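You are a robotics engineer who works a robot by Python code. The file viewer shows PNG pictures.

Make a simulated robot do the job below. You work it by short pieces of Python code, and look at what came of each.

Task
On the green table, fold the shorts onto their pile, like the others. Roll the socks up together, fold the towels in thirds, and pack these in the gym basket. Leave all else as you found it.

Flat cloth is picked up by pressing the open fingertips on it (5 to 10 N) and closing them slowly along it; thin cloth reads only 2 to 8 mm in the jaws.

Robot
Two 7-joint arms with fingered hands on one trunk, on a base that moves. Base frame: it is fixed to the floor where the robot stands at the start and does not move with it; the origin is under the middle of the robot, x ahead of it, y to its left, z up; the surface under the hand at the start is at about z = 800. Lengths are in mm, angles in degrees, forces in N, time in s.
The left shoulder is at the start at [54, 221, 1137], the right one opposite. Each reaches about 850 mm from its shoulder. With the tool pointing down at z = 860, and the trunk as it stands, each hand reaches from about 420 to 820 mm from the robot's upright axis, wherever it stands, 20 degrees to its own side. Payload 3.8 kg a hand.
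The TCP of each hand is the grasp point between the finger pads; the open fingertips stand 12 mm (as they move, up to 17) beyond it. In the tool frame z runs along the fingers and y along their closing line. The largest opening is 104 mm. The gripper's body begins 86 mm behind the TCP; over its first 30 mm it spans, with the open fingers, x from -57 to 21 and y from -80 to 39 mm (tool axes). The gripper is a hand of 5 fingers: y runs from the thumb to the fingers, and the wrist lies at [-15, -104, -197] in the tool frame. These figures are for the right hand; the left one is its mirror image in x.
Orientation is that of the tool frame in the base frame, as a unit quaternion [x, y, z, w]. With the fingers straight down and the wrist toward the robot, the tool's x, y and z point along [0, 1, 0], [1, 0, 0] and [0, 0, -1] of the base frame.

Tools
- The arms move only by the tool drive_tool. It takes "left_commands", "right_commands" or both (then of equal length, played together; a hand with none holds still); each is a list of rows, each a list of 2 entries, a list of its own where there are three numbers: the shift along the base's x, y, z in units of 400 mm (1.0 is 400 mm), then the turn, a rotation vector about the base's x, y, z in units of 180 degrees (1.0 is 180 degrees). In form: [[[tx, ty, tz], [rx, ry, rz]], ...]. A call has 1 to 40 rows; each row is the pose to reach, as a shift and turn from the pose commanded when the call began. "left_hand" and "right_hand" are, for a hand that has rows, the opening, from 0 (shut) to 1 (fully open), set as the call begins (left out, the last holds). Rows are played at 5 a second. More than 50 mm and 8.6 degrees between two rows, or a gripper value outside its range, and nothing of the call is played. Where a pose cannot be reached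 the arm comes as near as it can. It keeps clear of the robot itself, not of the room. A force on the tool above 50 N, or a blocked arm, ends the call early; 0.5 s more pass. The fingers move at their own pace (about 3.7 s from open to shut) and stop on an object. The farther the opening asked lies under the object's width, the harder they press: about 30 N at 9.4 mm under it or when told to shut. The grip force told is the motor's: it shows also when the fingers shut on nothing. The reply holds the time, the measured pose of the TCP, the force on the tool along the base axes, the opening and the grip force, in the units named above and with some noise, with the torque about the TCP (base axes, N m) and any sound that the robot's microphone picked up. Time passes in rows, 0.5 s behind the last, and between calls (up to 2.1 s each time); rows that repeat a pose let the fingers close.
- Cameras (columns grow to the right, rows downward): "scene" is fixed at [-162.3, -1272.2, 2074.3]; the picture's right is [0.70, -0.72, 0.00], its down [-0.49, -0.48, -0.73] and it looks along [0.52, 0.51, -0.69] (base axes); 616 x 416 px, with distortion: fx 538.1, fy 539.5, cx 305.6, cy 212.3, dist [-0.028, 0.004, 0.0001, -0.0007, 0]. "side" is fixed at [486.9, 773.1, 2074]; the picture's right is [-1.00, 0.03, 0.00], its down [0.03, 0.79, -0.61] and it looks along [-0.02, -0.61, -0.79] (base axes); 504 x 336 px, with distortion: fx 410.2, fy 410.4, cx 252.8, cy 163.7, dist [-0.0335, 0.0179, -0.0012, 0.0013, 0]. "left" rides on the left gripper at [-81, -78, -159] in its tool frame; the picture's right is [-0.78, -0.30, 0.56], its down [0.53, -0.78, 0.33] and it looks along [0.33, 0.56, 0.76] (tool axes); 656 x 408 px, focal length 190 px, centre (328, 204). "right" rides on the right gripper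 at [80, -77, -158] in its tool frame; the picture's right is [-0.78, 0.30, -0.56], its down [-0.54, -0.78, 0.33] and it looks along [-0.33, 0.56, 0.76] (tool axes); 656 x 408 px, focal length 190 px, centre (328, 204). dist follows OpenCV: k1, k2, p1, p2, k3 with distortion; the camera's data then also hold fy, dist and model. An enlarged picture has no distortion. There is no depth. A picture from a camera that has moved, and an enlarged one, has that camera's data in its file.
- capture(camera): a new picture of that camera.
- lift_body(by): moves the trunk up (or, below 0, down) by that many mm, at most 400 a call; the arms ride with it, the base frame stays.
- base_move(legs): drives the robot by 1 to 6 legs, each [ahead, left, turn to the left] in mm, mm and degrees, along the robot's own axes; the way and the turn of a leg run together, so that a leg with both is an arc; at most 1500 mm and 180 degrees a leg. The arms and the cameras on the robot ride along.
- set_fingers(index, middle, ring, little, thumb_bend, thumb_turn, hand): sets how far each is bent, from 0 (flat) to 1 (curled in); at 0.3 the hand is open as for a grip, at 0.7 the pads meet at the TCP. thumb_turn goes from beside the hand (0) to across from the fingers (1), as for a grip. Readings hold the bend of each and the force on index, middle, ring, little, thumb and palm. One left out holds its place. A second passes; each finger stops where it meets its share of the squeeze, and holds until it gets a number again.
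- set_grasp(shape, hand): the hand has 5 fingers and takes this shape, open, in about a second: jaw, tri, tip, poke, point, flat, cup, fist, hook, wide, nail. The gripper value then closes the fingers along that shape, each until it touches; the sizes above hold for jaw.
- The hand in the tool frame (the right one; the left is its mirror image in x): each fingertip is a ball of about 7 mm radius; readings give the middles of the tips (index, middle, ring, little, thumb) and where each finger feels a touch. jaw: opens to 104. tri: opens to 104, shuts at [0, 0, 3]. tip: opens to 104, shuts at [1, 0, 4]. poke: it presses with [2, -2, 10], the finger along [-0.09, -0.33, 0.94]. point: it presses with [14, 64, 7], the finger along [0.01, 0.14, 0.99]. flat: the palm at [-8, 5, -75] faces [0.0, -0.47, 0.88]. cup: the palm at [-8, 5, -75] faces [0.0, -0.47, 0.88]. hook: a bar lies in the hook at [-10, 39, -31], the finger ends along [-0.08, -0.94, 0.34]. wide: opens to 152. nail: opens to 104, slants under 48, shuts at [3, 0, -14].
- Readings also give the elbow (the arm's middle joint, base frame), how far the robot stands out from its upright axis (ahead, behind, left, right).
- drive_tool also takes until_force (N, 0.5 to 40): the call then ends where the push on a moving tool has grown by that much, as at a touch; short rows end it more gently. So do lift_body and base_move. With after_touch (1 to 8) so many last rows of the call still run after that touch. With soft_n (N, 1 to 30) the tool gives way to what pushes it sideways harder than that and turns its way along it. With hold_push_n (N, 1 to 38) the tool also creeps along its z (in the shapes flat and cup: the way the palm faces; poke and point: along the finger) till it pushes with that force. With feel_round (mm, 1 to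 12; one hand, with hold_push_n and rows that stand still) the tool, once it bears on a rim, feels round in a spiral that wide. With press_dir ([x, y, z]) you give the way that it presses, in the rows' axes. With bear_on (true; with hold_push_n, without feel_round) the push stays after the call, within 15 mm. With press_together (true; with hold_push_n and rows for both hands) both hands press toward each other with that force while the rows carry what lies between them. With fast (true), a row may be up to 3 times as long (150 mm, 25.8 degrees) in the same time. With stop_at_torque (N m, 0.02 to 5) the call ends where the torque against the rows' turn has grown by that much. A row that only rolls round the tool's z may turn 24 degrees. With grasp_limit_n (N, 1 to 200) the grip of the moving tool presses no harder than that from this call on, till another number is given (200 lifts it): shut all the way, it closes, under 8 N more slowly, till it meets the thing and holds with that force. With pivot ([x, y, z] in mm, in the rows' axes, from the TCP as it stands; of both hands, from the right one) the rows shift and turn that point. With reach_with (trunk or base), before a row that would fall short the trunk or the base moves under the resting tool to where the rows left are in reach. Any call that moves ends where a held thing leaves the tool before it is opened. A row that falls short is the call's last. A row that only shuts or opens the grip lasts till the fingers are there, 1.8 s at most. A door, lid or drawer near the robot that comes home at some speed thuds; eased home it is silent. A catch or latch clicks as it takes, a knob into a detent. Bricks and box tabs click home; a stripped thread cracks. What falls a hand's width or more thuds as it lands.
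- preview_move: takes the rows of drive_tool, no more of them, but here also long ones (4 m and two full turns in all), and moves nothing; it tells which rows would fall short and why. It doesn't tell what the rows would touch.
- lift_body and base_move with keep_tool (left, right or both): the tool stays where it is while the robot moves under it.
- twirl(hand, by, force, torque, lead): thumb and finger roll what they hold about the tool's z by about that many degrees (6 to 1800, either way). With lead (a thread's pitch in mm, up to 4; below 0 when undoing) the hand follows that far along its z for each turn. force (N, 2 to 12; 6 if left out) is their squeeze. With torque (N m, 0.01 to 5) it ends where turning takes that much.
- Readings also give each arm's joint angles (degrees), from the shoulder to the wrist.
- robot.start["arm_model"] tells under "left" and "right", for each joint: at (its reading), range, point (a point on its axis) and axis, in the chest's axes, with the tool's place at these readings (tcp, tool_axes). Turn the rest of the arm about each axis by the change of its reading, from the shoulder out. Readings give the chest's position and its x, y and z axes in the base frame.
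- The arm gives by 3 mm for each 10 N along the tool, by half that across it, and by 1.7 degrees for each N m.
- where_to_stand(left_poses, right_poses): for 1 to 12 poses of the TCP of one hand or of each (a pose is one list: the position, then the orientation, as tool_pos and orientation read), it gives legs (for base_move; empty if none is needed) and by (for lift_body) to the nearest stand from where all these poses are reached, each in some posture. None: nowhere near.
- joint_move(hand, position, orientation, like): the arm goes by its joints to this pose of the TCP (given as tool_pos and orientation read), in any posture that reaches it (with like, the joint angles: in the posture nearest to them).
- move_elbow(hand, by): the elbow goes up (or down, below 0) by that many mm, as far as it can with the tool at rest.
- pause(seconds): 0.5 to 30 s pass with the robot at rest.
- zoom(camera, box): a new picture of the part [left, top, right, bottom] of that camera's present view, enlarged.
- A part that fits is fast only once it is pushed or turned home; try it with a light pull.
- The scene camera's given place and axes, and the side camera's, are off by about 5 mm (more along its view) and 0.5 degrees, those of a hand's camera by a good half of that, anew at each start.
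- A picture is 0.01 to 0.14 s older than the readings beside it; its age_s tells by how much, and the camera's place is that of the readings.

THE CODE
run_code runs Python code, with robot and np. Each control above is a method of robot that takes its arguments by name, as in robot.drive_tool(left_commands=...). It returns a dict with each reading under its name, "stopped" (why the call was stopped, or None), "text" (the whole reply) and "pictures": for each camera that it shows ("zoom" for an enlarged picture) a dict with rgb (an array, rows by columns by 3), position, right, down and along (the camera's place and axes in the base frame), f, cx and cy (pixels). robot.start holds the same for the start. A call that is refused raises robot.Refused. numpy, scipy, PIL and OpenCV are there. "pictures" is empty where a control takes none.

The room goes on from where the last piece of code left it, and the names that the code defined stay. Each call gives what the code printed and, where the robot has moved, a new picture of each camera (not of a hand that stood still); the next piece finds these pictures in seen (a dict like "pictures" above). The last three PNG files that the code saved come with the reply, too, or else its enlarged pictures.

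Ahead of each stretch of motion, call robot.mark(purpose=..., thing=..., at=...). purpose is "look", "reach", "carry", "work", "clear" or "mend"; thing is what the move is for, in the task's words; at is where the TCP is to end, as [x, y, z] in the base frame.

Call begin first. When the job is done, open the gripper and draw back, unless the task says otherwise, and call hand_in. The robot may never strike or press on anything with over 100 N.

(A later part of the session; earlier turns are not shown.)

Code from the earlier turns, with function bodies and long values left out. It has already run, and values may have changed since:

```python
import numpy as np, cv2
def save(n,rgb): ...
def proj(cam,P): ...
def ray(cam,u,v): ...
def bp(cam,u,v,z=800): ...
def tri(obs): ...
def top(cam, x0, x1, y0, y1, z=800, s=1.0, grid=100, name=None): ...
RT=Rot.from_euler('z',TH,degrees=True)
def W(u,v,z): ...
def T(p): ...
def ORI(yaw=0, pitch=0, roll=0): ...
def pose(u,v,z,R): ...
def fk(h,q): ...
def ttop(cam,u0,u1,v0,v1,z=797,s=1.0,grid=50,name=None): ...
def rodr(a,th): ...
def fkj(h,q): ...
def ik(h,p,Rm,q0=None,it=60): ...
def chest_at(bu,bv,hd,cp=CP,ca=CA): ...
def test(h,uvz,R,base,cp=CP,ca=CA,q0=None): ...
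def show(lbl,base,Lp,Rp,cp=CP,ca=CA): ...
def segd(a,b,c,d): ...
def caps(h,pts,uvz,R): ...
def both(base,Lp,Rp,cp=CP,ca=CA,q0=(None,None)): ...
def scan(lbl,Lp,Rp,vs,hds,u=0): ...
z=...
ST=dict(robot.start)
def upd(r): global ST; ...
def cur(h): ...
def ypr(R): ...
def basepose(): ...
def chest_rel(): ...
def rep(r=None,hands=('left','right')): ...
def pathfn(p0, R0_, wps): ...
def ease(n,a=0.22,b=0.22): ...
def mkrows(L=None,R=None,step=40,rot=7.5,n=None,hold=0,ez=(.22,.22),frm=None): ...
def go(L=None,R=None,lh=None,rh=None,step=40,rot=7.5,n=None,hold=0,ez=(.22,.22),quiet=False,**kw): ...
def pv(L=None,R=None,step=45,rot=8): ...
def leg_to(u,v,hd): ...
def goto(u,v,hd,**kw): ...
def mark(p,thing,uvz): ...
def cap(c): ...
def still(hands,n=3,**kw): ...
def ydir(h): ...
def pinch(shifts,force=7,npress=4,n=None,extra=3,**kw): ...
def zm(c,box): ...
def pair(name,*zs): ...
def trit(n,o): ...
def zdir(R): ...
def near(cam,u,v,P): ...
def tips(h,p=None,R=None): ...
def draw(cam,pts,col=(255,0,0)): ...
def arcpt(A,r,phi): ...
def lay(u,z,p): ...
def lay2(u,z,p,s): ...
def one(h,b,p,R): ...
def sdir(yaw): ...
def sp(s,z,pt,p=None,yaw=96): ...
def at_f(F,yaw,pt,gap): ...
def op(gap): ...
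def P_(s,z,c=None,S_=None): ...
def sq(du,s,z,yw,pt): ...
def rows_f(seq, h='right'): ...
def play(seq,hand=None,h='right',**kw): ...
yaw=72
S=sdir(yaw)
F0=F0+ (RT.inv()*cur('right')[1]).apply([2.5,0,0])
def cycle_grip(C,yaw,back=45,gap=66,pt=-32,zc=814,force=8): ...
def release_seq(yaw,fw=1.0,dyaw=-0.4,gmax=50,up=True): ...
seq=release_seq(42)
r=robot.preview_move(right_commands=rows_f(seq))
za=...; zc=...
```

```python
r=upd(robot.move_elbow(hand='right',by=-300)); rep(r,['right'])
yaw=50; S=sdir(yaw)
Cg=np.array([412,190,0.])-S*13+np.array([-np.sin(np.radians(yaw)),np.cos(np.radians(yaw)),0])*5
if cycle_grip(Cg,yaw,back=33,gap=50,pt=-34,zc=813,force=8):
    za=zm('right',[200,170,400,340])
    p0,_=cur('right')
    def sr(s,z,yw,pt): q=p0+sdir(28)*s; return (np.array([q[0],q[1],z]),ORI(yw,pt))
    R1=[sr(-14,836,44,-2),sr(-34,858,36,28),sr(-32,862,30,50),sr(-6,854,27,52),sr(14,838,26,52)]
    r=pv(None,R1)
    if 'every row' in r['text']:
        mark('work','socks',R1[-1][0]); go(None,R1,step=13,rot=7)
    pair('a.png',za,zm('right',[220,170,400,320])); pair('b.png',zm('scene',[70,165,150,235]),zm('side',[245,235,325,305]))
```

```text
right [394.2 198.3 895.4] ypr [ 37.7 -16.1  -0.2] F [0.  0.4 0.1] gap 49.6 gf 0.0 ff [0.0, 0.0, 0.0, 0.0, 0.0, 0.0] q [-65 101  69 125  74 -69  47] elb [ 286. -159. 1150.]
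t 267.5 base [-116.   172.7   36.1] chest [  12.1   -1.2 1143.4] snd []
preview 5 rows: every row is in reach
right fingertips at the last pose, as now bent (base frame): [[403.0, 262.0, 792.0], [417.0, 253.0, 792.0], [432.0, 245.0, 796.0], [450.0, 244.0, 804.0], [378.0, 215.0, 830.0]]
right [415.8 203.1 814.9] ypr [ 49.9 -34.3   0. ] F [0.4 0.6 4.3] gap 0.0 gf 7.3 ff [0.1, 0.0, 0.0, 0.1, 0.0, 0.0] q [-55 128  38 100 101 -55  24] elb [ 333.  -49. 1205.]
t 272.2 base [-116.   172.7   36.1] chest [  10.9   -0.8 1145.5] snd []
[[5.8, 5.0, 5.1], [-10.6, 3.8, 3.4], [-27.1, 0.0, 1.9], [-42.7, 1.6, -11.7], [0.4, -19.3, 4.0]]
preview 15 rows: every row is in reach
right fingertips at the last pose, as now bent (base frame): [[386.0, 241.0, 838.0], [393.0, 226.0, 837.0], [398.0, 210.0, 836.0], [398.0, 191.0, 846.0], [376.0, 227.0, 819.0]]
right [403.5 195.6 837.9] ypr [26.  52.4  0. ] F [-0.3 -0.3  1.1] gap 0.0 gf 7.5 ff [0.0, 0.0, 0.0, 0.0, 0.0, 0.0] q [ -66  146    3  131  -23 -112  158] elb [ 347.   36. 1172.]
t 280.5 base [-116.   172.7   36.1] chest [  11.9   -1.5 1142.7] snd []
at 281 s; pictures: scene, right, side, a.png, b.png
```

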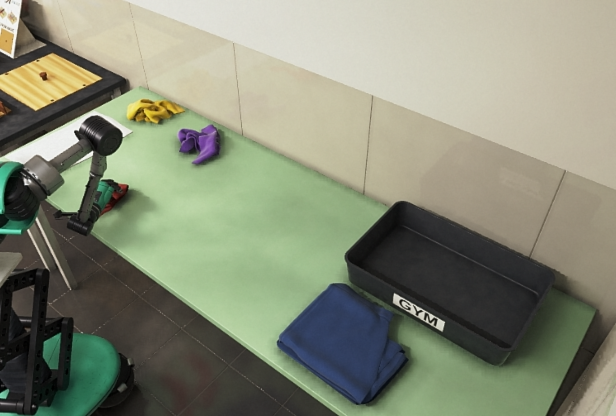

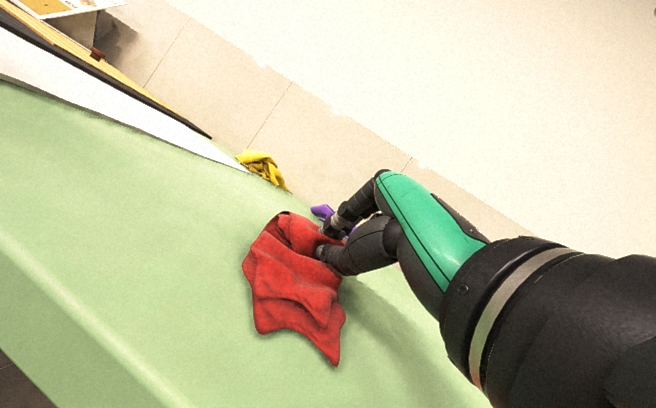

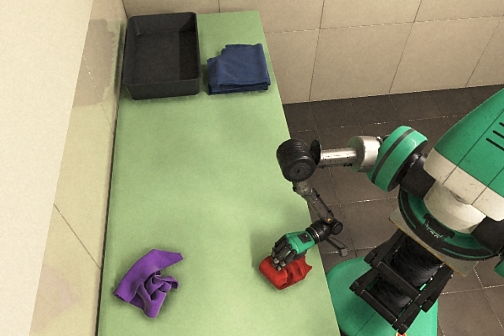

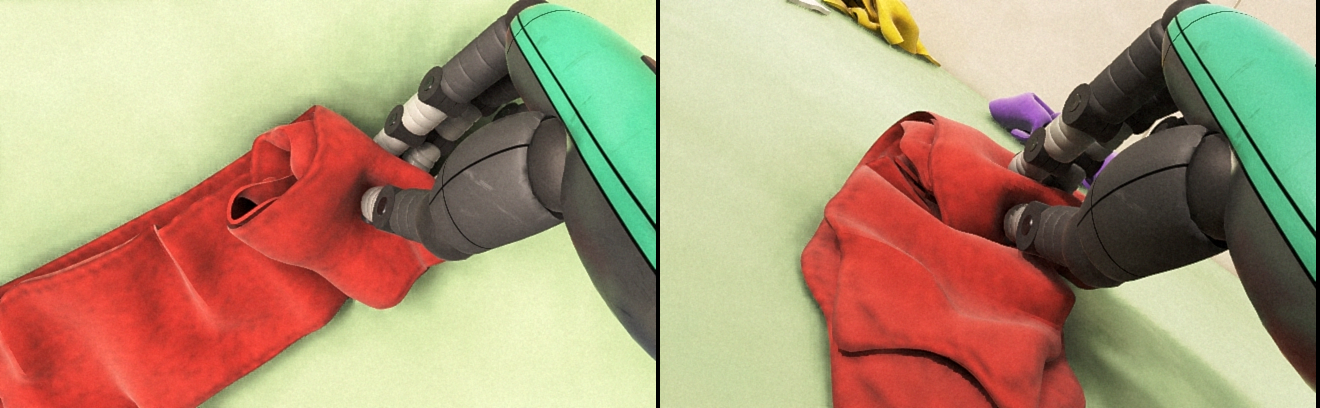

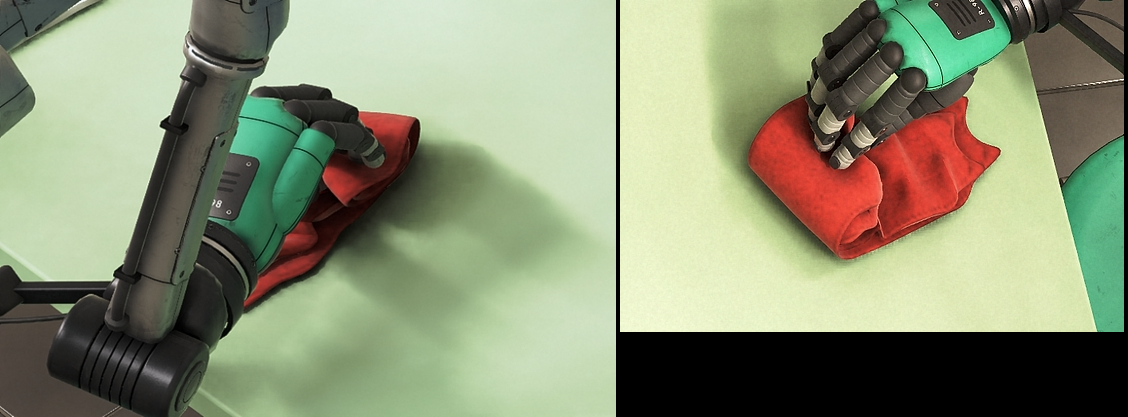

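```python
rep()
seq=release_seq(26,dyaw=0.5)
r=robot.preview_move(right_commands=rows_f(seq)); print(r['text'])
cp,ca=chest_rel()
for b in (basepose(),(-120,200,15),(-130,230,10),(-150,200,20)):
    print(np.array(b),[one('right',b,(405,196,830),ORI(27,pt)) for pt in (-34,-15,0,28,52)])
    print([np.round(test('right',(405,196,830),ORI(27,pt),b)[0]).astype(int) for pt in (-34,52)])
```

```text
left [149.1 672.1 949.3] ypr [33.7  5.2  0.1] F [-0.6  0.2 -0.2] gap 57.6 gf 0.0 ff [0.0, 0.1, 0.0, 0.0, 0.0, 0.1] q [ 42  63 -27 125  48 -79  42] elb [-270.  646. 1031.]
right [403.5 195.6 837.9] ypr [26.  52.4  0. ] F [-0.3 -0.3  1.1] gap 0.0 gf 7.5 ff [0.0, 0.0, 0.0, 0.0, 0.0, 0.0] q [ -66  146    3  131  -23 -112  158] elb [ 347.   36. 1172.]
t 280.5 base [-116.   172.7   36.1] chest [  11.9   -1.5 1142.7] snd []
right hand would fall short: row 5, 6, 7, 8, 9, 10 (row 5: joint 4 at its end (1 is at the shoulder); short by 5.0 mm and 3.0 degrees; another posture of the arm reaches the last pose; with reach_with the robot looks for a place from which the rows are in reach)
right fingertips at the last pose, as now bent (base frame): [[364.0, 225.0, 893.0], [375.0, 212.0, 890.0], [384.0, 197.0, 896.0], [396.0, 188.0, 908.0], [353.0, 208.0, 898.0]]
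[-116.   172.7   36.1] [(31, 1052), (21, 1048), (11, 1027), (5, 955), (14, 869)]
[array([ 69,  68, -69, 106,  75, -84,  46]), array([  9,  78, -57, 130, -61, -73, 121])]
[-120  200   15] [(31, 1052), (38, 1044), (26, 1015), (17, 955), (24, 869)]
[array([ 85,  38, -85,  87,  77, -84,  37]), array([ 15,  55, -50, 120, -62, -43, 105])]
[-130  230   10] [(31, 1052), (40, 1042), (31, 1012), (21, 955), (27, 869)]
[array([ 85,  33, -85,  81,  78, -84,  31]), array([ 12,  50, -43, 117, -63, -32, 103])]
[-150  200   20] [(31, 1052), (40, 1046), (28, 1026), (18, 955), (25, 869)]
[array([ 83,  43, -82,  85,  77, -84,  34]), array([ 13,  59, -46, 119, -62, -44, 110])]
at 281 s; pictures: scene, side
```

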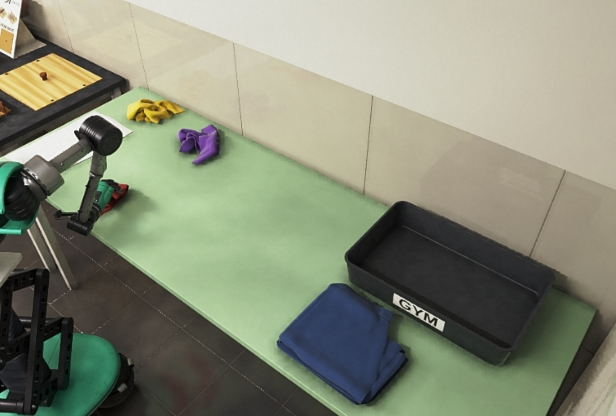

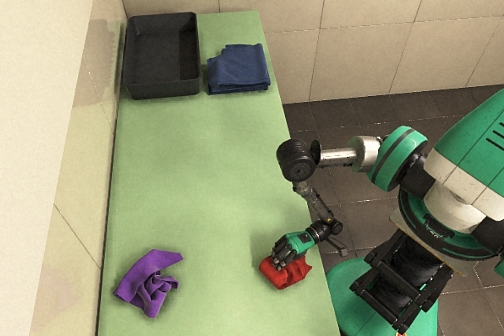

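```python
mark('work','socks',cur('right')[0])
goto(-140,230,10,keep_tool='right')
seq=release_seq(26,dyaw=0.2)
r=robot.preview_move(right_commands=rows_f(seq)); print(r['text'])
```

```text
left [220.6 639.1 949. ] ypr [23.5  5.1  0.1] F [-0.2  0.3  0.3] gap 57.6 gf 0.0 ff [0.1, 0.0, 0.0, 0.0, 0.0, 0.0] q [ 42  63 -27 125  48 -79  42] elb [-197.  688. 1032.]
right [402.2 198.5 836.9] ypr [26.  52.3 -0.4] F [-0.3 -0.4  1.1] gap 0.0 gf 8.6 ff [0.1, 0.1, 0.0, 0.1, 0.0, 0.0] q [ -66  147   10  126  -28 -100  153] elb [ 303.  -16. 1174.]
t 283.3 base [-132.1  190.3   25.6] chest [  16.2    1.7 1143.6] snd []
every row is in reach
right fingertips at the last pose, as now bent (base frame): [[363.0, 229.0, 893.0], [373.0, 215.0, 891.0], [381.0, 200.0, 896.0], [393.0, 190.0, 909.0], [351.0, 212.0, 898.0]]
at 283 s; pictures: scene, left, side
```

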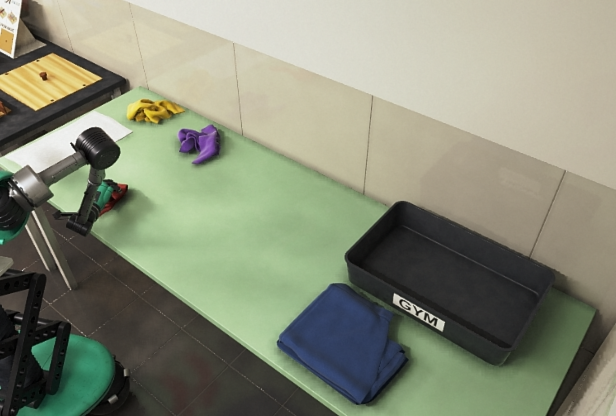

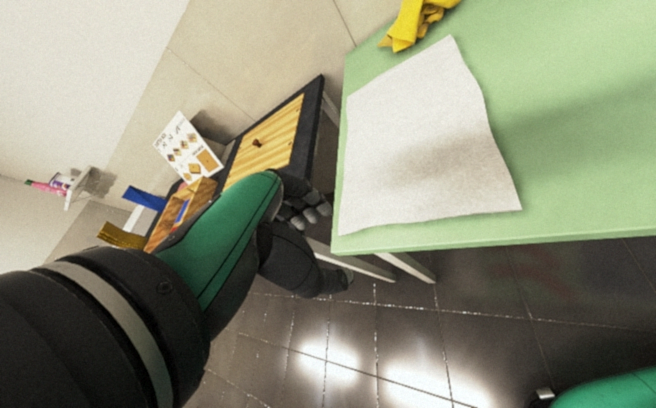

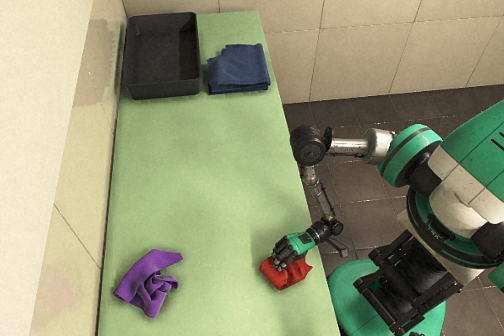

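```python
mark('work','socks',seq[-1][0]); play(seq,op(50))
zc=zm('side',[245,235,325,305]); za=zm('right',[180,170,400,360]); tp_=ttop(cap('right'),250,520,60,350,z=818,s=2.2,grid=25)
pair('a.png',za,zc); pair('b.png',tp_)
```

```text
right [384.2 187.3 897.3] ypr [ 28.1 -15.8  -0.2] F [0.  0.4 0.1] gap 49.6 gf 0.0 ff [0.0, 0.0, 0.0, 0.0, 0.0, 0.0] q [-23 145  14 120 100 -32  56] elb [ 222.  -64. 1329.]
t 286.9 base [-132.1  190.3   25.7] chest [  16.1    1.1 1143.9] snd []
at 287 s; pictures: scene, right, side, a.png, b.png
```

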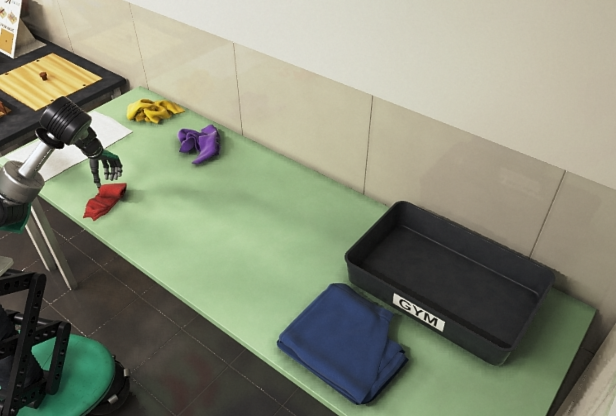

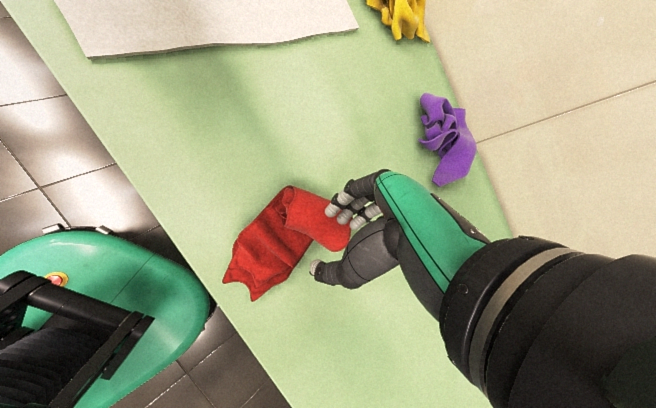

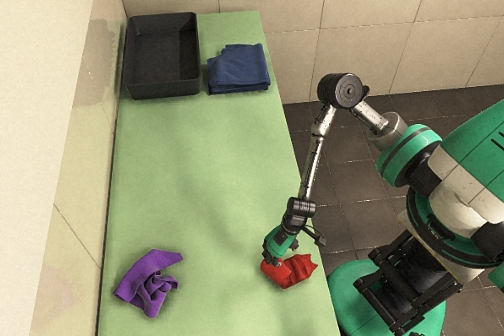

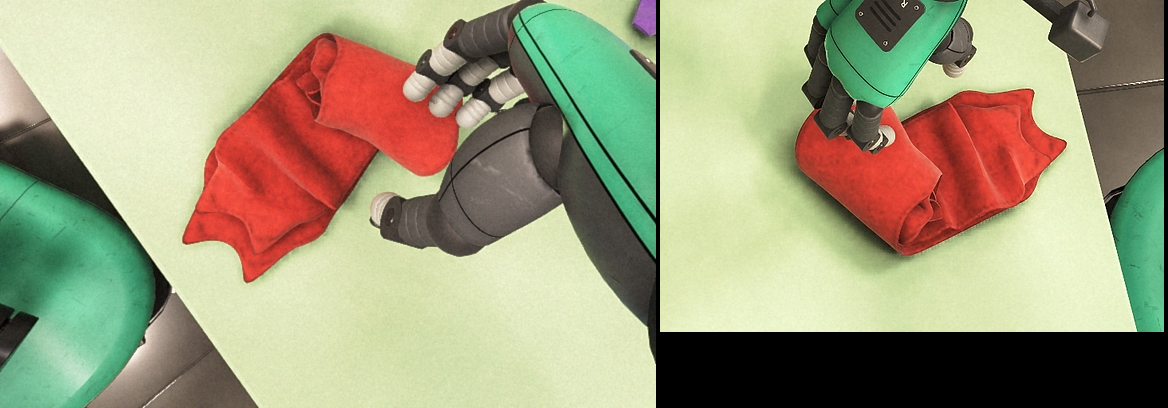

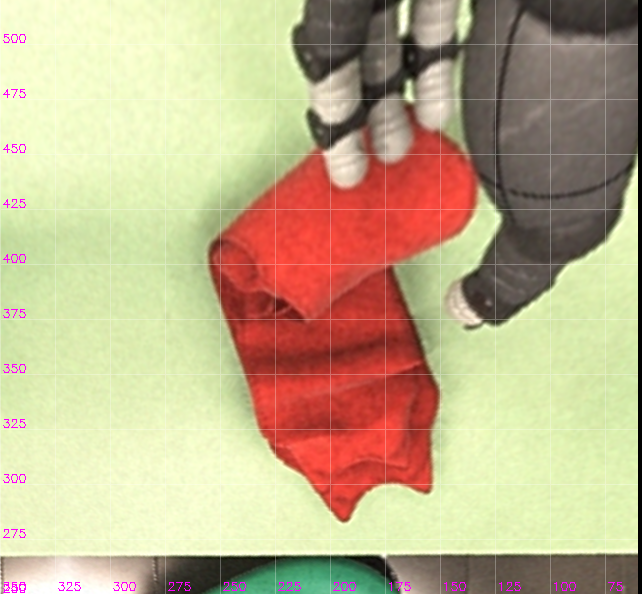

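```python
mark('mend','socks',(440,200,935))
go(None,[((410,196,945),ORI(30,-10))],quiet=True)
goto(-125,290,8)
b=basepose(); Ph=(440,205,925); Oh=ORI(30,-20)
q,err,mg,pts=test('right',Ph,Oh,b); print(np.round(q),err,mg)
P=pose(*Ph,Oh)
try:
    r=upd(robot.joint_move(hand='right',position=P[:3],orientation=P[3:],like=[float(x) for x in q])); rep(r)
except robot.Refused as e: print('refused',e)
pair('b.png',ttop(cap('right'),250,520,60,350,z=820,s=2.2,grid=25))
```

```text
left [345.7 613.9 948.6] ypr [6.  5.1 0.1] F [-0.3  0.6 -0.2] gap 57.6 gf 0.1 ff [0.0, 0.0, 0.0, 0.0, 0.1, 0.0] q [ 42  63 -27 125  48 -78  42] elb [ -39.  785. 1032.]
right [393.1 134.7 945. ] ypr [ 12.6 -10.2   0.1] F [0.1 0.4 0. ] gap 49.6 gf 0.1 ff [0.0, 0.0, 0.0, 0.0, 0.1, 0.0] q [-22 133  23 118  94 -42  52] elb [ 119. -103. 1304.]
t 289.5 base [-123.3  291.9    8.2] chest [  14.     1.3 1144.1] snd []
[ 91.  46. -78.  93.  77. -81.  25.] 1.6158673107491105e-13 33.779678429856375
left [345.3 613.1 948.9] ypr [6.  5.1 0.1] F [-0.6  0.6  0.1] gap 57.6 gf 0.0 ff [0.0, 0.1, 0.1, 0.0, 0.1, 0.0] q [ 42  63 -27 125  47 -78  42] elb [ -40.  784. 1033.]
right [440.3 204.7 924.2] ypr [ 30.  -20.   -0.1] F [0.2 0.1 0. ] gap 49.6 gf 0.1 ff [0.0, 0.0, 0.0, 0.1, 0.0, 0.0] q [ 90  45 -77  93  77 -81  25] elb [ 208.  -73. 1111.]
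t 293.4 base [-123.3  291.6    8.2] chest [  13.3    0.7 1144.9] snd []
at 293 s; pictures: scene, right, left, side, b.png
```

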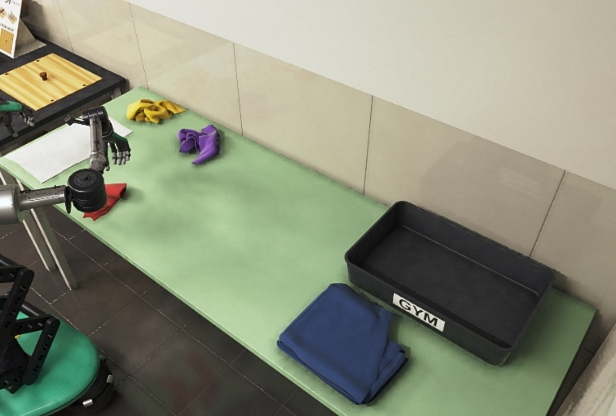

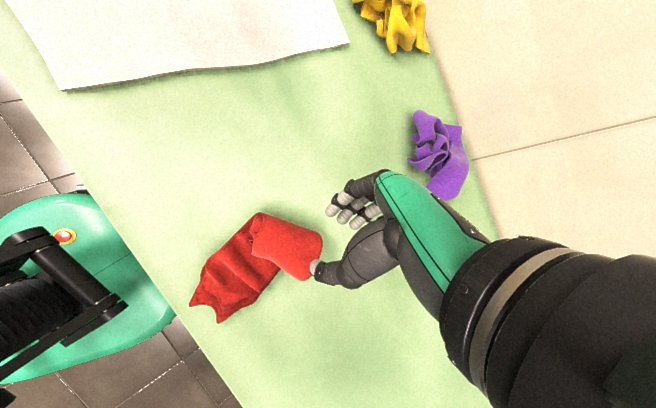

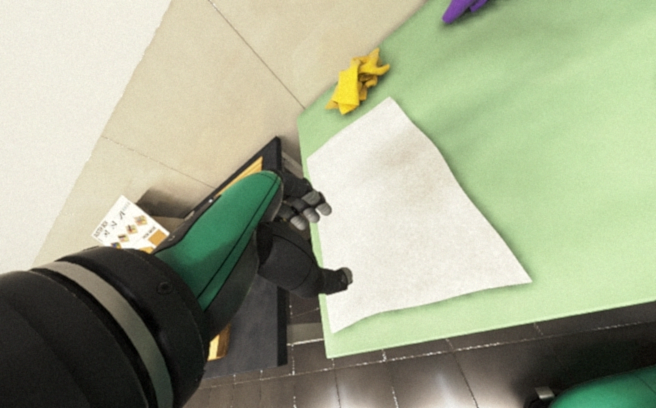

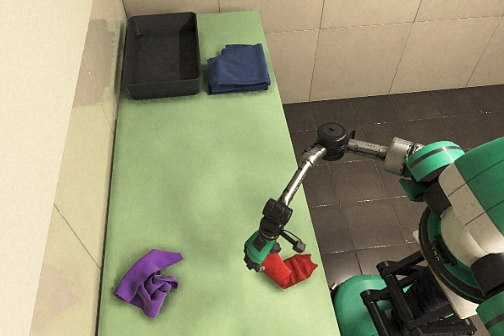

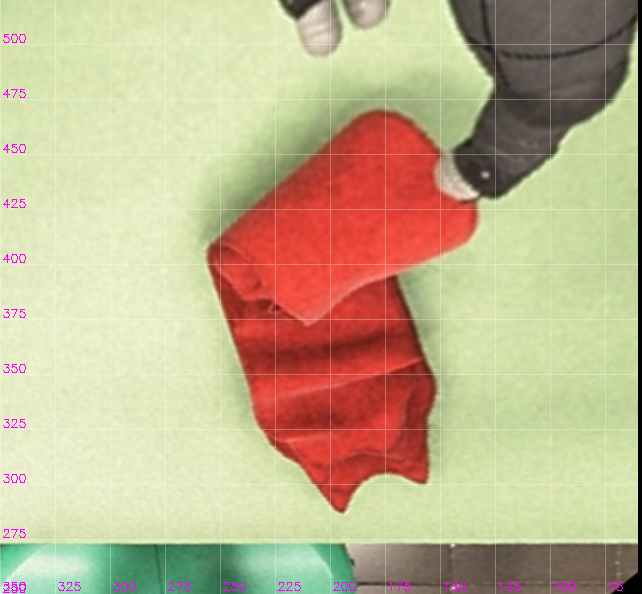

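```python
yaw=32; S=sdir(yaw)
Cg=np.array([418,195,0.])-S*9+np.array([-np.sin(np.radians(yaw)),np.cos(np.radians(yaw)),0])*7
if cycle_grip(Cg,yaw,back=40,gap=66,pt=-36,zc=814,force=7):
    za=zm('right',[200,170,400,340])
    p0,_=cur('right')
    def sr(s,z,yw,pt): q=p0+sdir(16)*s; return (np.array([q[0],q[1],z]),ORI(yw,pt))
    R1=[sr(-30,836,26,-4),sr(-80,858,20,26),sr(-112,864,15,50),sr(-86,856,14,52),sr(-62,840,14,52)]
    r=pv(None,R1)
    if 'every row' in r['text']:
        mark('work','socks',R1[-1][0]); go(None,R1,step=18,rot=7.5)
        zb=zm('right',[220,170,400,320])
        seq=release_seq(14,fw=1.4,dyaw=0)
        r=robot.preview_move(right_commands=rows_f(seq)); print(r['text'])
        if 'every row' in r['text']:
            play(seq,op(50))
        pair('a.png',zb,zm('right',[180,170,400,360])); pair('b.png',zm('side',[225,235,305,305]),ttop(cap('right'),300,570,80,350,z=820,s=2.2,grid=25))
```

```text
preview 4 rows: every row is in reach
right fingertips at the last pose, as now bent (base frame): [[413.0, 262.0, 793.0], [424.0, 249.0, 793.0], [437.0, 238.0, 795.0], [452.0, 231.0, 804.0], [376.0, 226.0, 832.0]]
right [420.4 205.1 816.2] ypr [ 32.  -35.9   0.2] F [0.4 0.3 4.9] gap 2.8 gf 7.4 ff [0.0, 0.0, 0.0, 0.0, 0.0, 0.0] q [ 84  35 -84  78  78 -84  19] elb [ 227.  -25. 1074.]
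t 298.2 base [-123.3  291.6    8.2] chest [  13.3    0.9 1144. ] snd []
[[6.9, 3.7, 4.3], [-11.3, 4.3, 4.2], [-27.9, 0.4, 0.6], [-41.4, 1.4, -11.4], [-0.1, -23.8, 3.9]]
preview 15 rows: every row is in reach
right fingertips at the last pose, as now bent (base frame): [[461.0, 274.0, 839.0], [465.0, 258.0, 840.0], [467.0, 240.0, 839.0], [462.0, 224.0, 847.0], [445.0, 263.0, 818.0]]
right [479.2 222.5 839.1] ypr [14.1 51.9  0.1] F [-0.3  0.3  0.8] gap 0.0 gf 7.4 ff [0.0, 0.0, 0.0, 0.1, 0.0, 0.0] q [ 41  52 -69 109 -50 -50 107] elb [ 107. -116.  976.]
t 304.4 base [-123.3  291.6    8.2] chest [  13.6    0.8 1143.8] snd []
every row is in reach
right fingertips at the last pose, as now bent (base frame): [[437.0, 267.0, 895.0], [445.0, 251.0, 894.0], [447.0, 234.0, 900.0], [455.0, 222.0, 912.0], [417.0, 253.0, 903.0]]
right [460.  218.3 900.8] ypr [ 13.9 -16.6  -0.1] F [-0.4  0.2 -0.1] gap 49.6 gf 0.1 ff [0.0, 0.0, 0.0, 0.1, 0.0, 0.0] q [ 79  41 -67  92  62 -85  40] elb [ 211.  -56. 1070.]
t 307.4 base [-123.3  291.7    8.2] chest [  13.8    1.2 1144.7] snd []
at 308 s; pictures: scene, right, side, a.png, b.png
```

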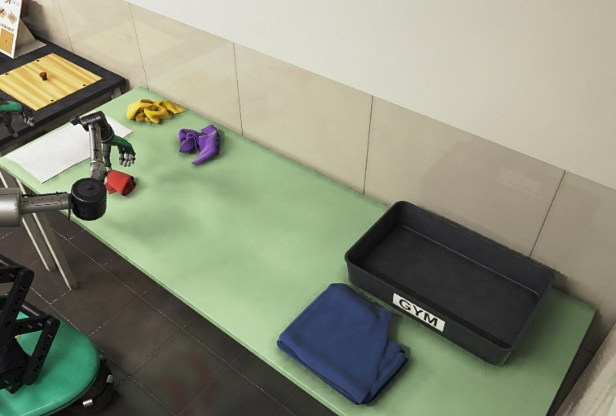

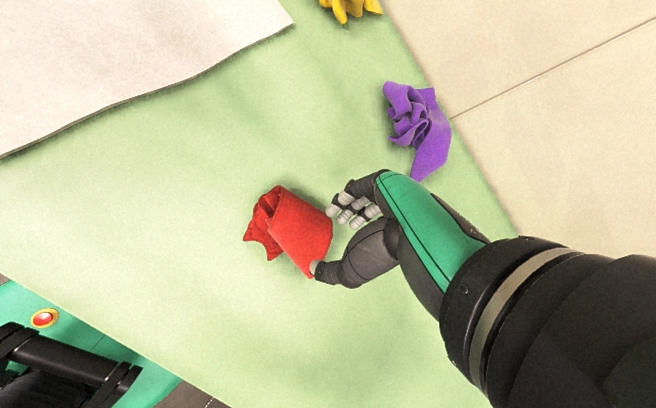

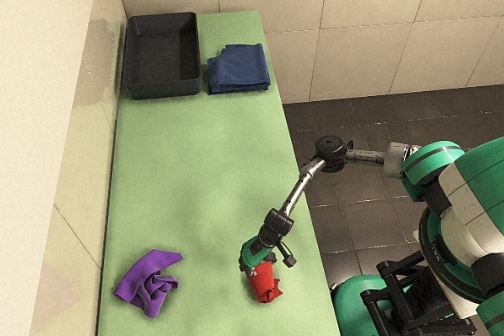

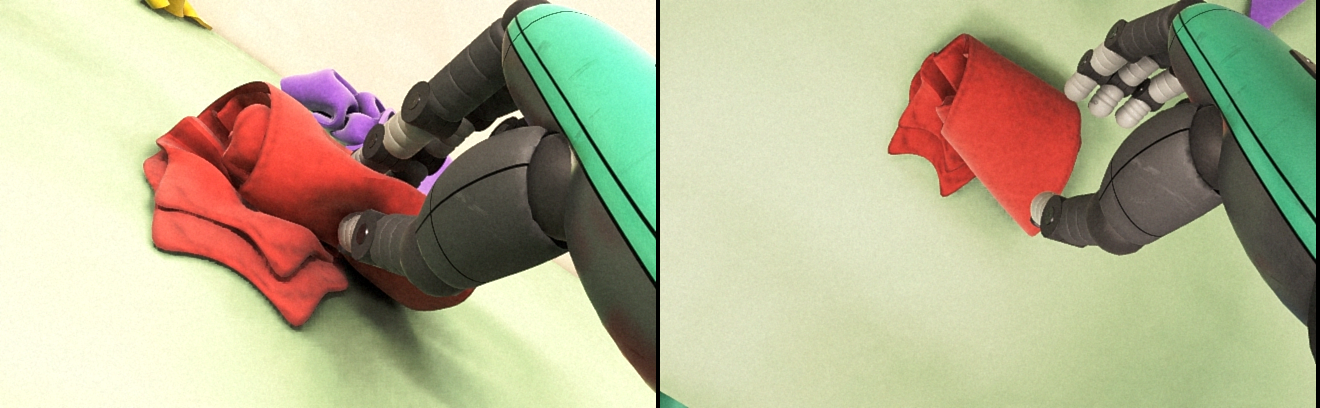

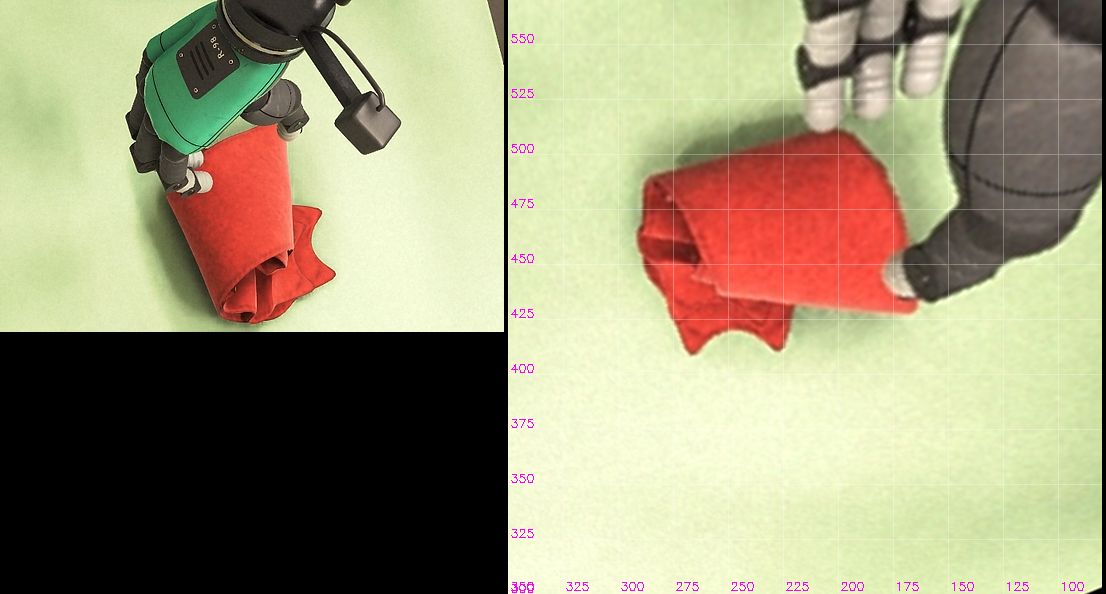

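```python
cl=cap('left')
ttop(cl,200,1000,400,1300,z=802,s=1.1,name='a.png')
pair('b.png',zm('left',[60,110,320,390]),zm('scene',[0,0,150,170]))
```

```text
at 308 s; pictures: a.png, b.png
```

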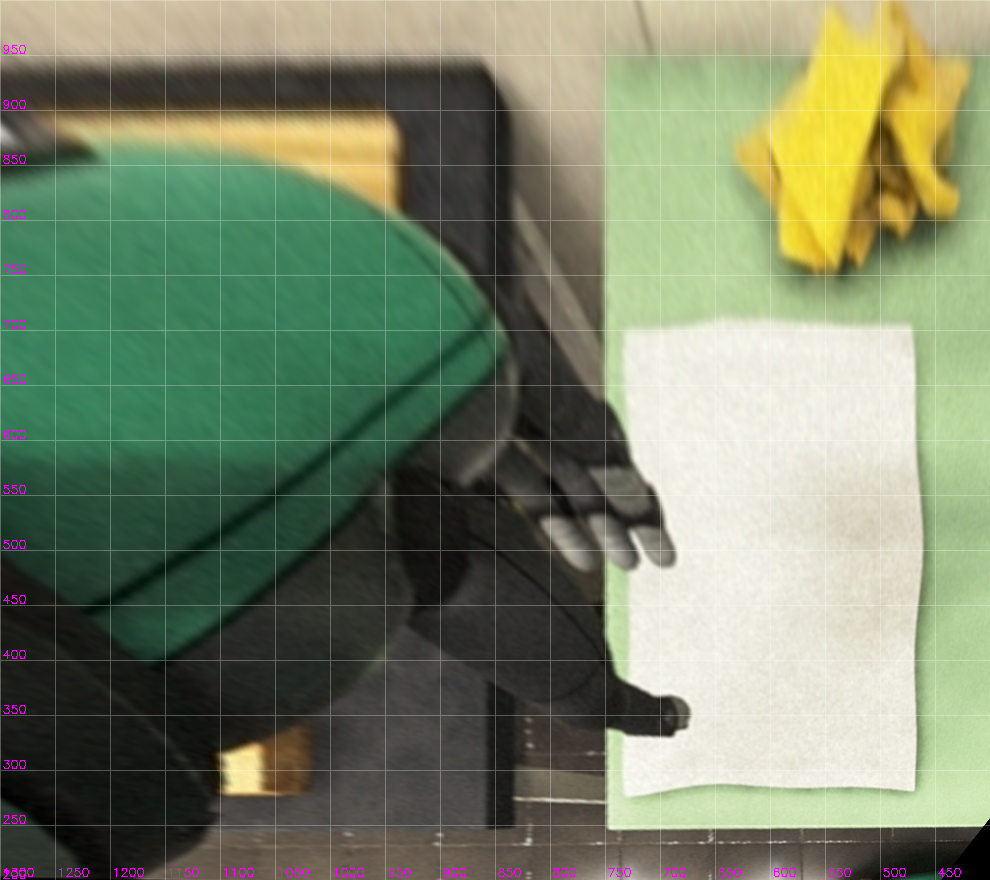

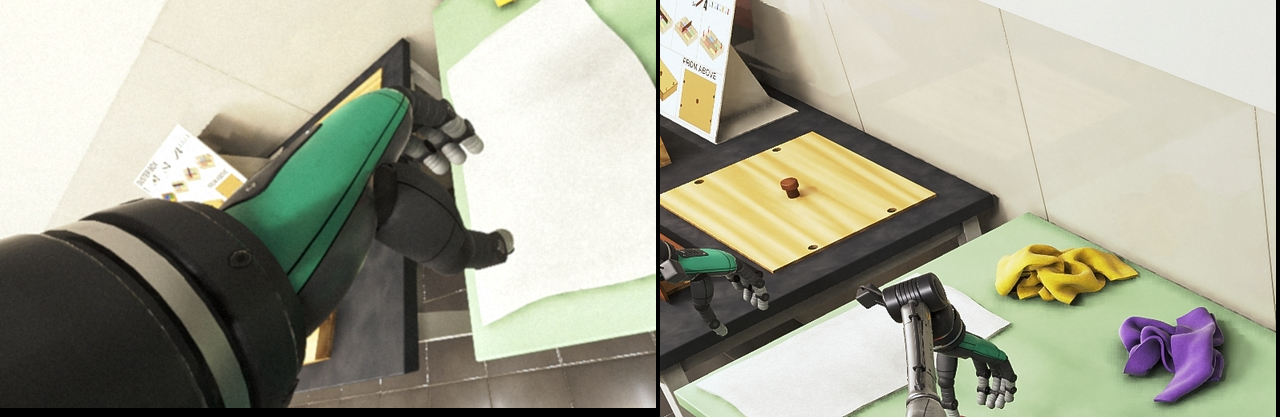

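```python
mark('reach','towels',(417,689,850))
goto(-105,590,0)
OL=ORI(-5,0,-5); OR_=ORI(5,0,5)
L1=[((417,689,858),OL)]; R1=[((417,513,858),OR_)]
r=pv(L1+[((417,689,815),OL),((400,689,900),ORI(-5,45,-5)),((370,689,830),ORI(-5,52,-5))],R1+[((417,513,815),OR_),((400,513,900),ORI(5,45,5)),((370,513,830),ORI(5,52,5))])
if 'every row' in r['text']:
    go(L1,R1,lh=0.85,rh=0.85,n=7)
    pair('a.png',ttop(cap('left'),230,760,420,780,z=803,s=1.5),ttop(cap('right'),230,760,420,780,z=803,s=1.5))
```

```text
left [406.7 842.1 948.9] ypr [-2.4  5.3  0.1] F [-0.4  0.5  0.3] gap 57.6 gf 0.1 ff [0.1, 0.0, 0.0, 0.0, 0.0, 0.0] q [ 42  63 -27 125  47 -78  42] elb [  51. 1067. 1033.]
right [461.5 433.9 900.5] ypr [  5.5 -16.2  -0.3] F [ 0.   0.3 -0.1] gap 49.6 gf 0.2 ff [0.1, 0.0, 0.0, 0.0, 0.0, 0.1] q [ 79  41 -67  92  62 -84  41] elb [ 175.  198. 1069.]
t 310.2 base [-101.7  595.7   -0.3] chest [  10.9   -2.1 1144.8] snd []
preview 16 rows: every row is in reach
left fingertips at the last pose, as now bent (base frame): [[329.0, 716.0, 857.0], [329.0, 733.0, 855.0], [326.0, 749.0, 856.0], [317.0, 766.0, 864.0], [284.0, 717.0, 801.0]]
right fingertips at the last pose, as now bent (base frame): [[342.0, 553.0, 854.0], [345.0, 536.0, 851.0], [345.0, 520.0, 853.0], [340.0, 502.0, 861.0], [302.0, 544.0, 803.0]]
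left [417.3 688.5 859. ] ypr [-4.9  0.1 -5.1] F [-0.3  0.6  0. ] gap 89.2 gf 0.0 ff [0.0, 0.0, 0.0, 0.0, 0.0, 0.1] q [ 46  37 -45 115  30 -82  49] elb [115. 972. 956.]
right [417.2 511.8 858.2] ypr [ 5.2 -0.   5. ] F [-0.2  0.5 -0.1] gap 89.6 gf 0.1 ff [0.1, 0.1, 0.0, 0.0, 0.0, 0.0] q [ 68  44 -70 113  39 -74  64] elb [ 148.  188. 1029.]
t 312.5 base [-101.7  595.3   -0.3] chest [  11.    -3.5 1145. ] snd []
at 313 s; pictures: scene, right, left, side, a.png
```

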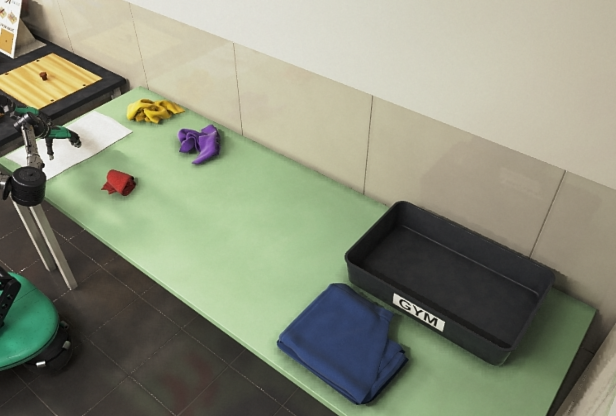

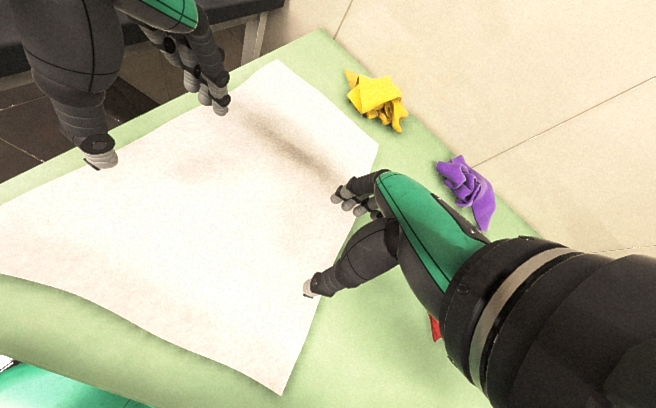

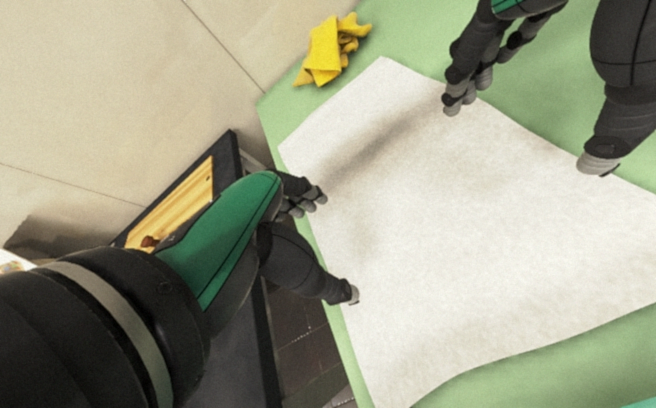

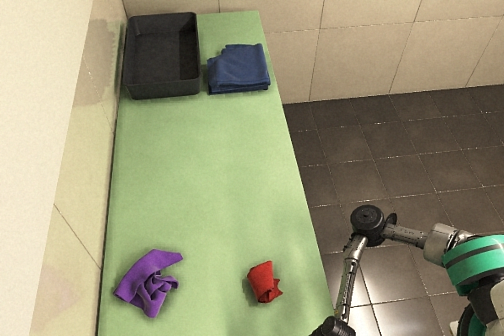

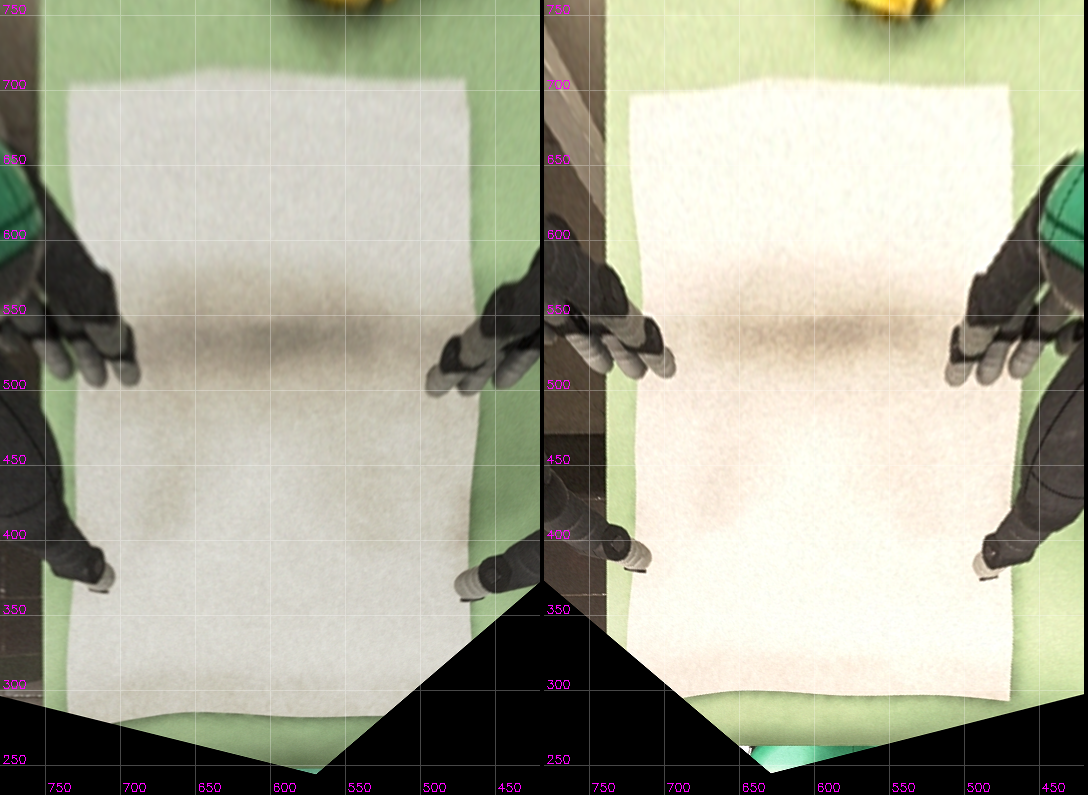

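```python
OL=ORI(-3,1,-5); OR_=ORI(3,1,5)
mark('reach','towels',(422,686,814))
go([((422,686,821),OL)],[((422,508,821),OR_)],step=18,quiet=True)
r=still(['left','right'],6,hold_push_n=7); rep(r)
r=pinch({'left':[0,0,0],'right':[0,0,0]},force=7,npress=0,n=16,extra=1,grasp_limit_n=200)
print(ST['left_fingertips'],ST['right_fingertips'])
pair('a.png',zm('left',[250,40,656,400]),zm('right',[0,40,400,400]))
```

```text
left [421.2 685.2 813.6] ypr [-3.1  0.9 -4.9] F [0.3 1.7 6.8] gap 89.2 gf 0.1 ff [0.0, 0.1, 0.1, 0.0, 0.1, 0.0] q [ 42  36 -47 111  24 -77  51] elb [104. 965. 942.]
right [422.3 509.4 812.4] ypr [2.9 1.1 5.4] F [ 0.2 -1.5  6.7] gap 89.6 gf 0.0 ff [0.0, 0.1, 0.1, 0.1, 0.0, 0.0] q [ 64  43 -73 110  32 -69  68] elb [ 144.  191. 1013.]
t 315.9 base [-101.6  595.3   -0.3] chest [   9.7   -3.6 1144.6] snd []
left [421.  683.8 814.5] ypr [-3.2  1.1 -5.1] F [-0.9 -1.6  8. ] gap 0.0 gf 29.5 ff [0.1, 0.0, 0.1, 0.0, 0.0, 0.0] q [ 42  36 -47 111  24 -76  51] elb [103. 966. 941.]
right [421.4 511.4 812.8] ypr [2.9 1.3 5.4] F [0.3 2.4 6.6] gap 0.0 gf 30.2 ff [0.1, 0.0, 0.0, 0.0, 0.0, 0.0] q [ 64  43 -73 110  32 -69  68] elb [ 144.  191. 1013.]
t 323.5 base [-101.6  595.3   -0.3] chest [   9.5   -3.5 1144.6] snd []
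[[-7.3, 2.3, 4.5], [7.4, 2.8, 3.8], [27.2, 0.0, 0.0], [42.3, 40.8, -11.0], [-1.5, -15.2, 2.6]] [[6.1, 0.6, 3.9], [-12.1, -1.1, 3.2], [-25.5, -1.1, 0.0], [-43.3, 37.5, -12.2], [-0.9, -17.7, 3.4]]
at 324 s; pictures: scene, right, left, side, a.png
```

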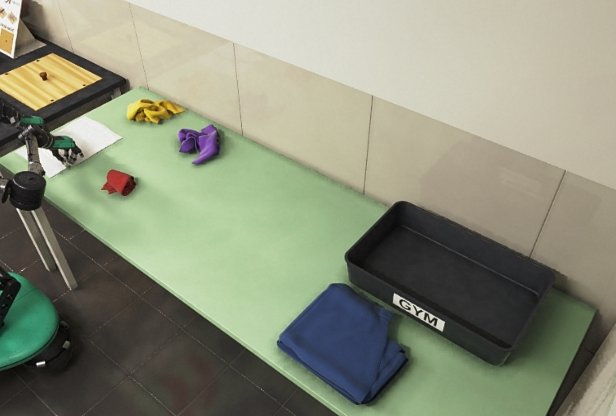

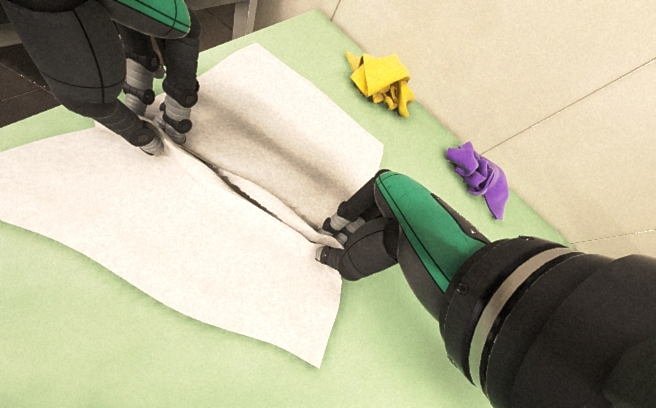

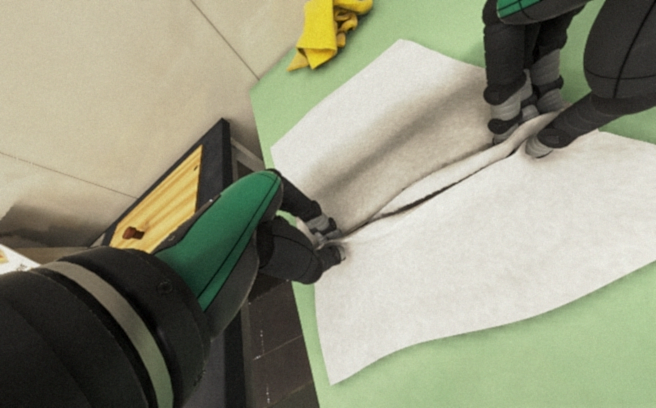

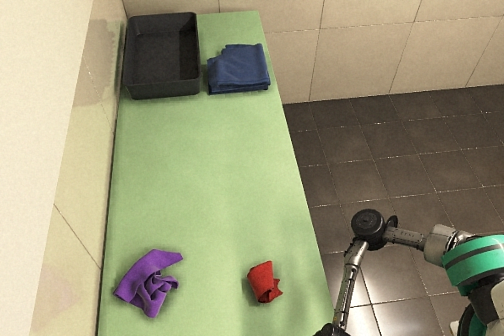

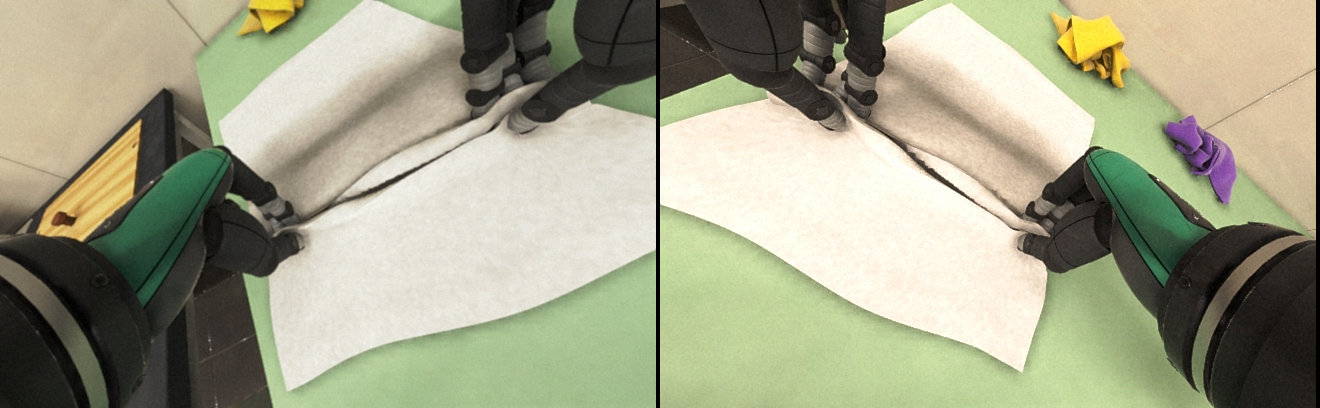

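```python
import inspect
print(cur('left'),cur('right'),basepose())
```

```text
(array([421. , 683.8, 814.5]), Rotation.from_matrix(array([[-0. ,  1. ,  0. ],
                            [ 1. ,  0. , -0.1],
                            [-0.1,  0. , -1. ]]))) (array([421.4, 511.4, 812.8]), Rotation.from_matrix(array([[-0.1,  1. ,  0. ],
                            [ 1. ,  0.1,  0.1],
                            [ 0.1,  0. , -1. ]]))) (np.float64(-101.62778333957849), np.float64(595.3060084137264), -0.3000000000000007)
at 324 s; pictures: none, as the robot has not moved
```

```python
sc=cap('scene'); sd=cap('side'); cl=cap('left'); cr=cap('right')
pair('a.png',sc,sd)
pair('b.png',cl,cr)
P=proj(sc,W(480,600,800)); print(P)
z=zm('scene',[int(P[0]-70),int(P[1]-55),int(P[0]+70),int(P[1]+45)]); save('c.png',z['rgb'])
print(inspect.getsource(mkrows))
```

```text
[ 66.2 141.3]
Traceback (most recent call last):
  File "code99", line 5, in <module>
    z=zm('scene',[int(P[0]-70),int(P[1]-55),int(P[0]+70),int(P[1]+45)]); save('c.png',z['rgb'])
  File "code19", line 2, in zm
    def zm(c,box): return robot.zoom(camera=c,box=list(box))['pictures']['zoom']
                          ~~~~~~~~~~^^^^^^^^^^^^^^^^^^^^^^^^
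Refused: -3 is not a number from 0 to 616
at 324 s; pictures: a.png, b.png
```

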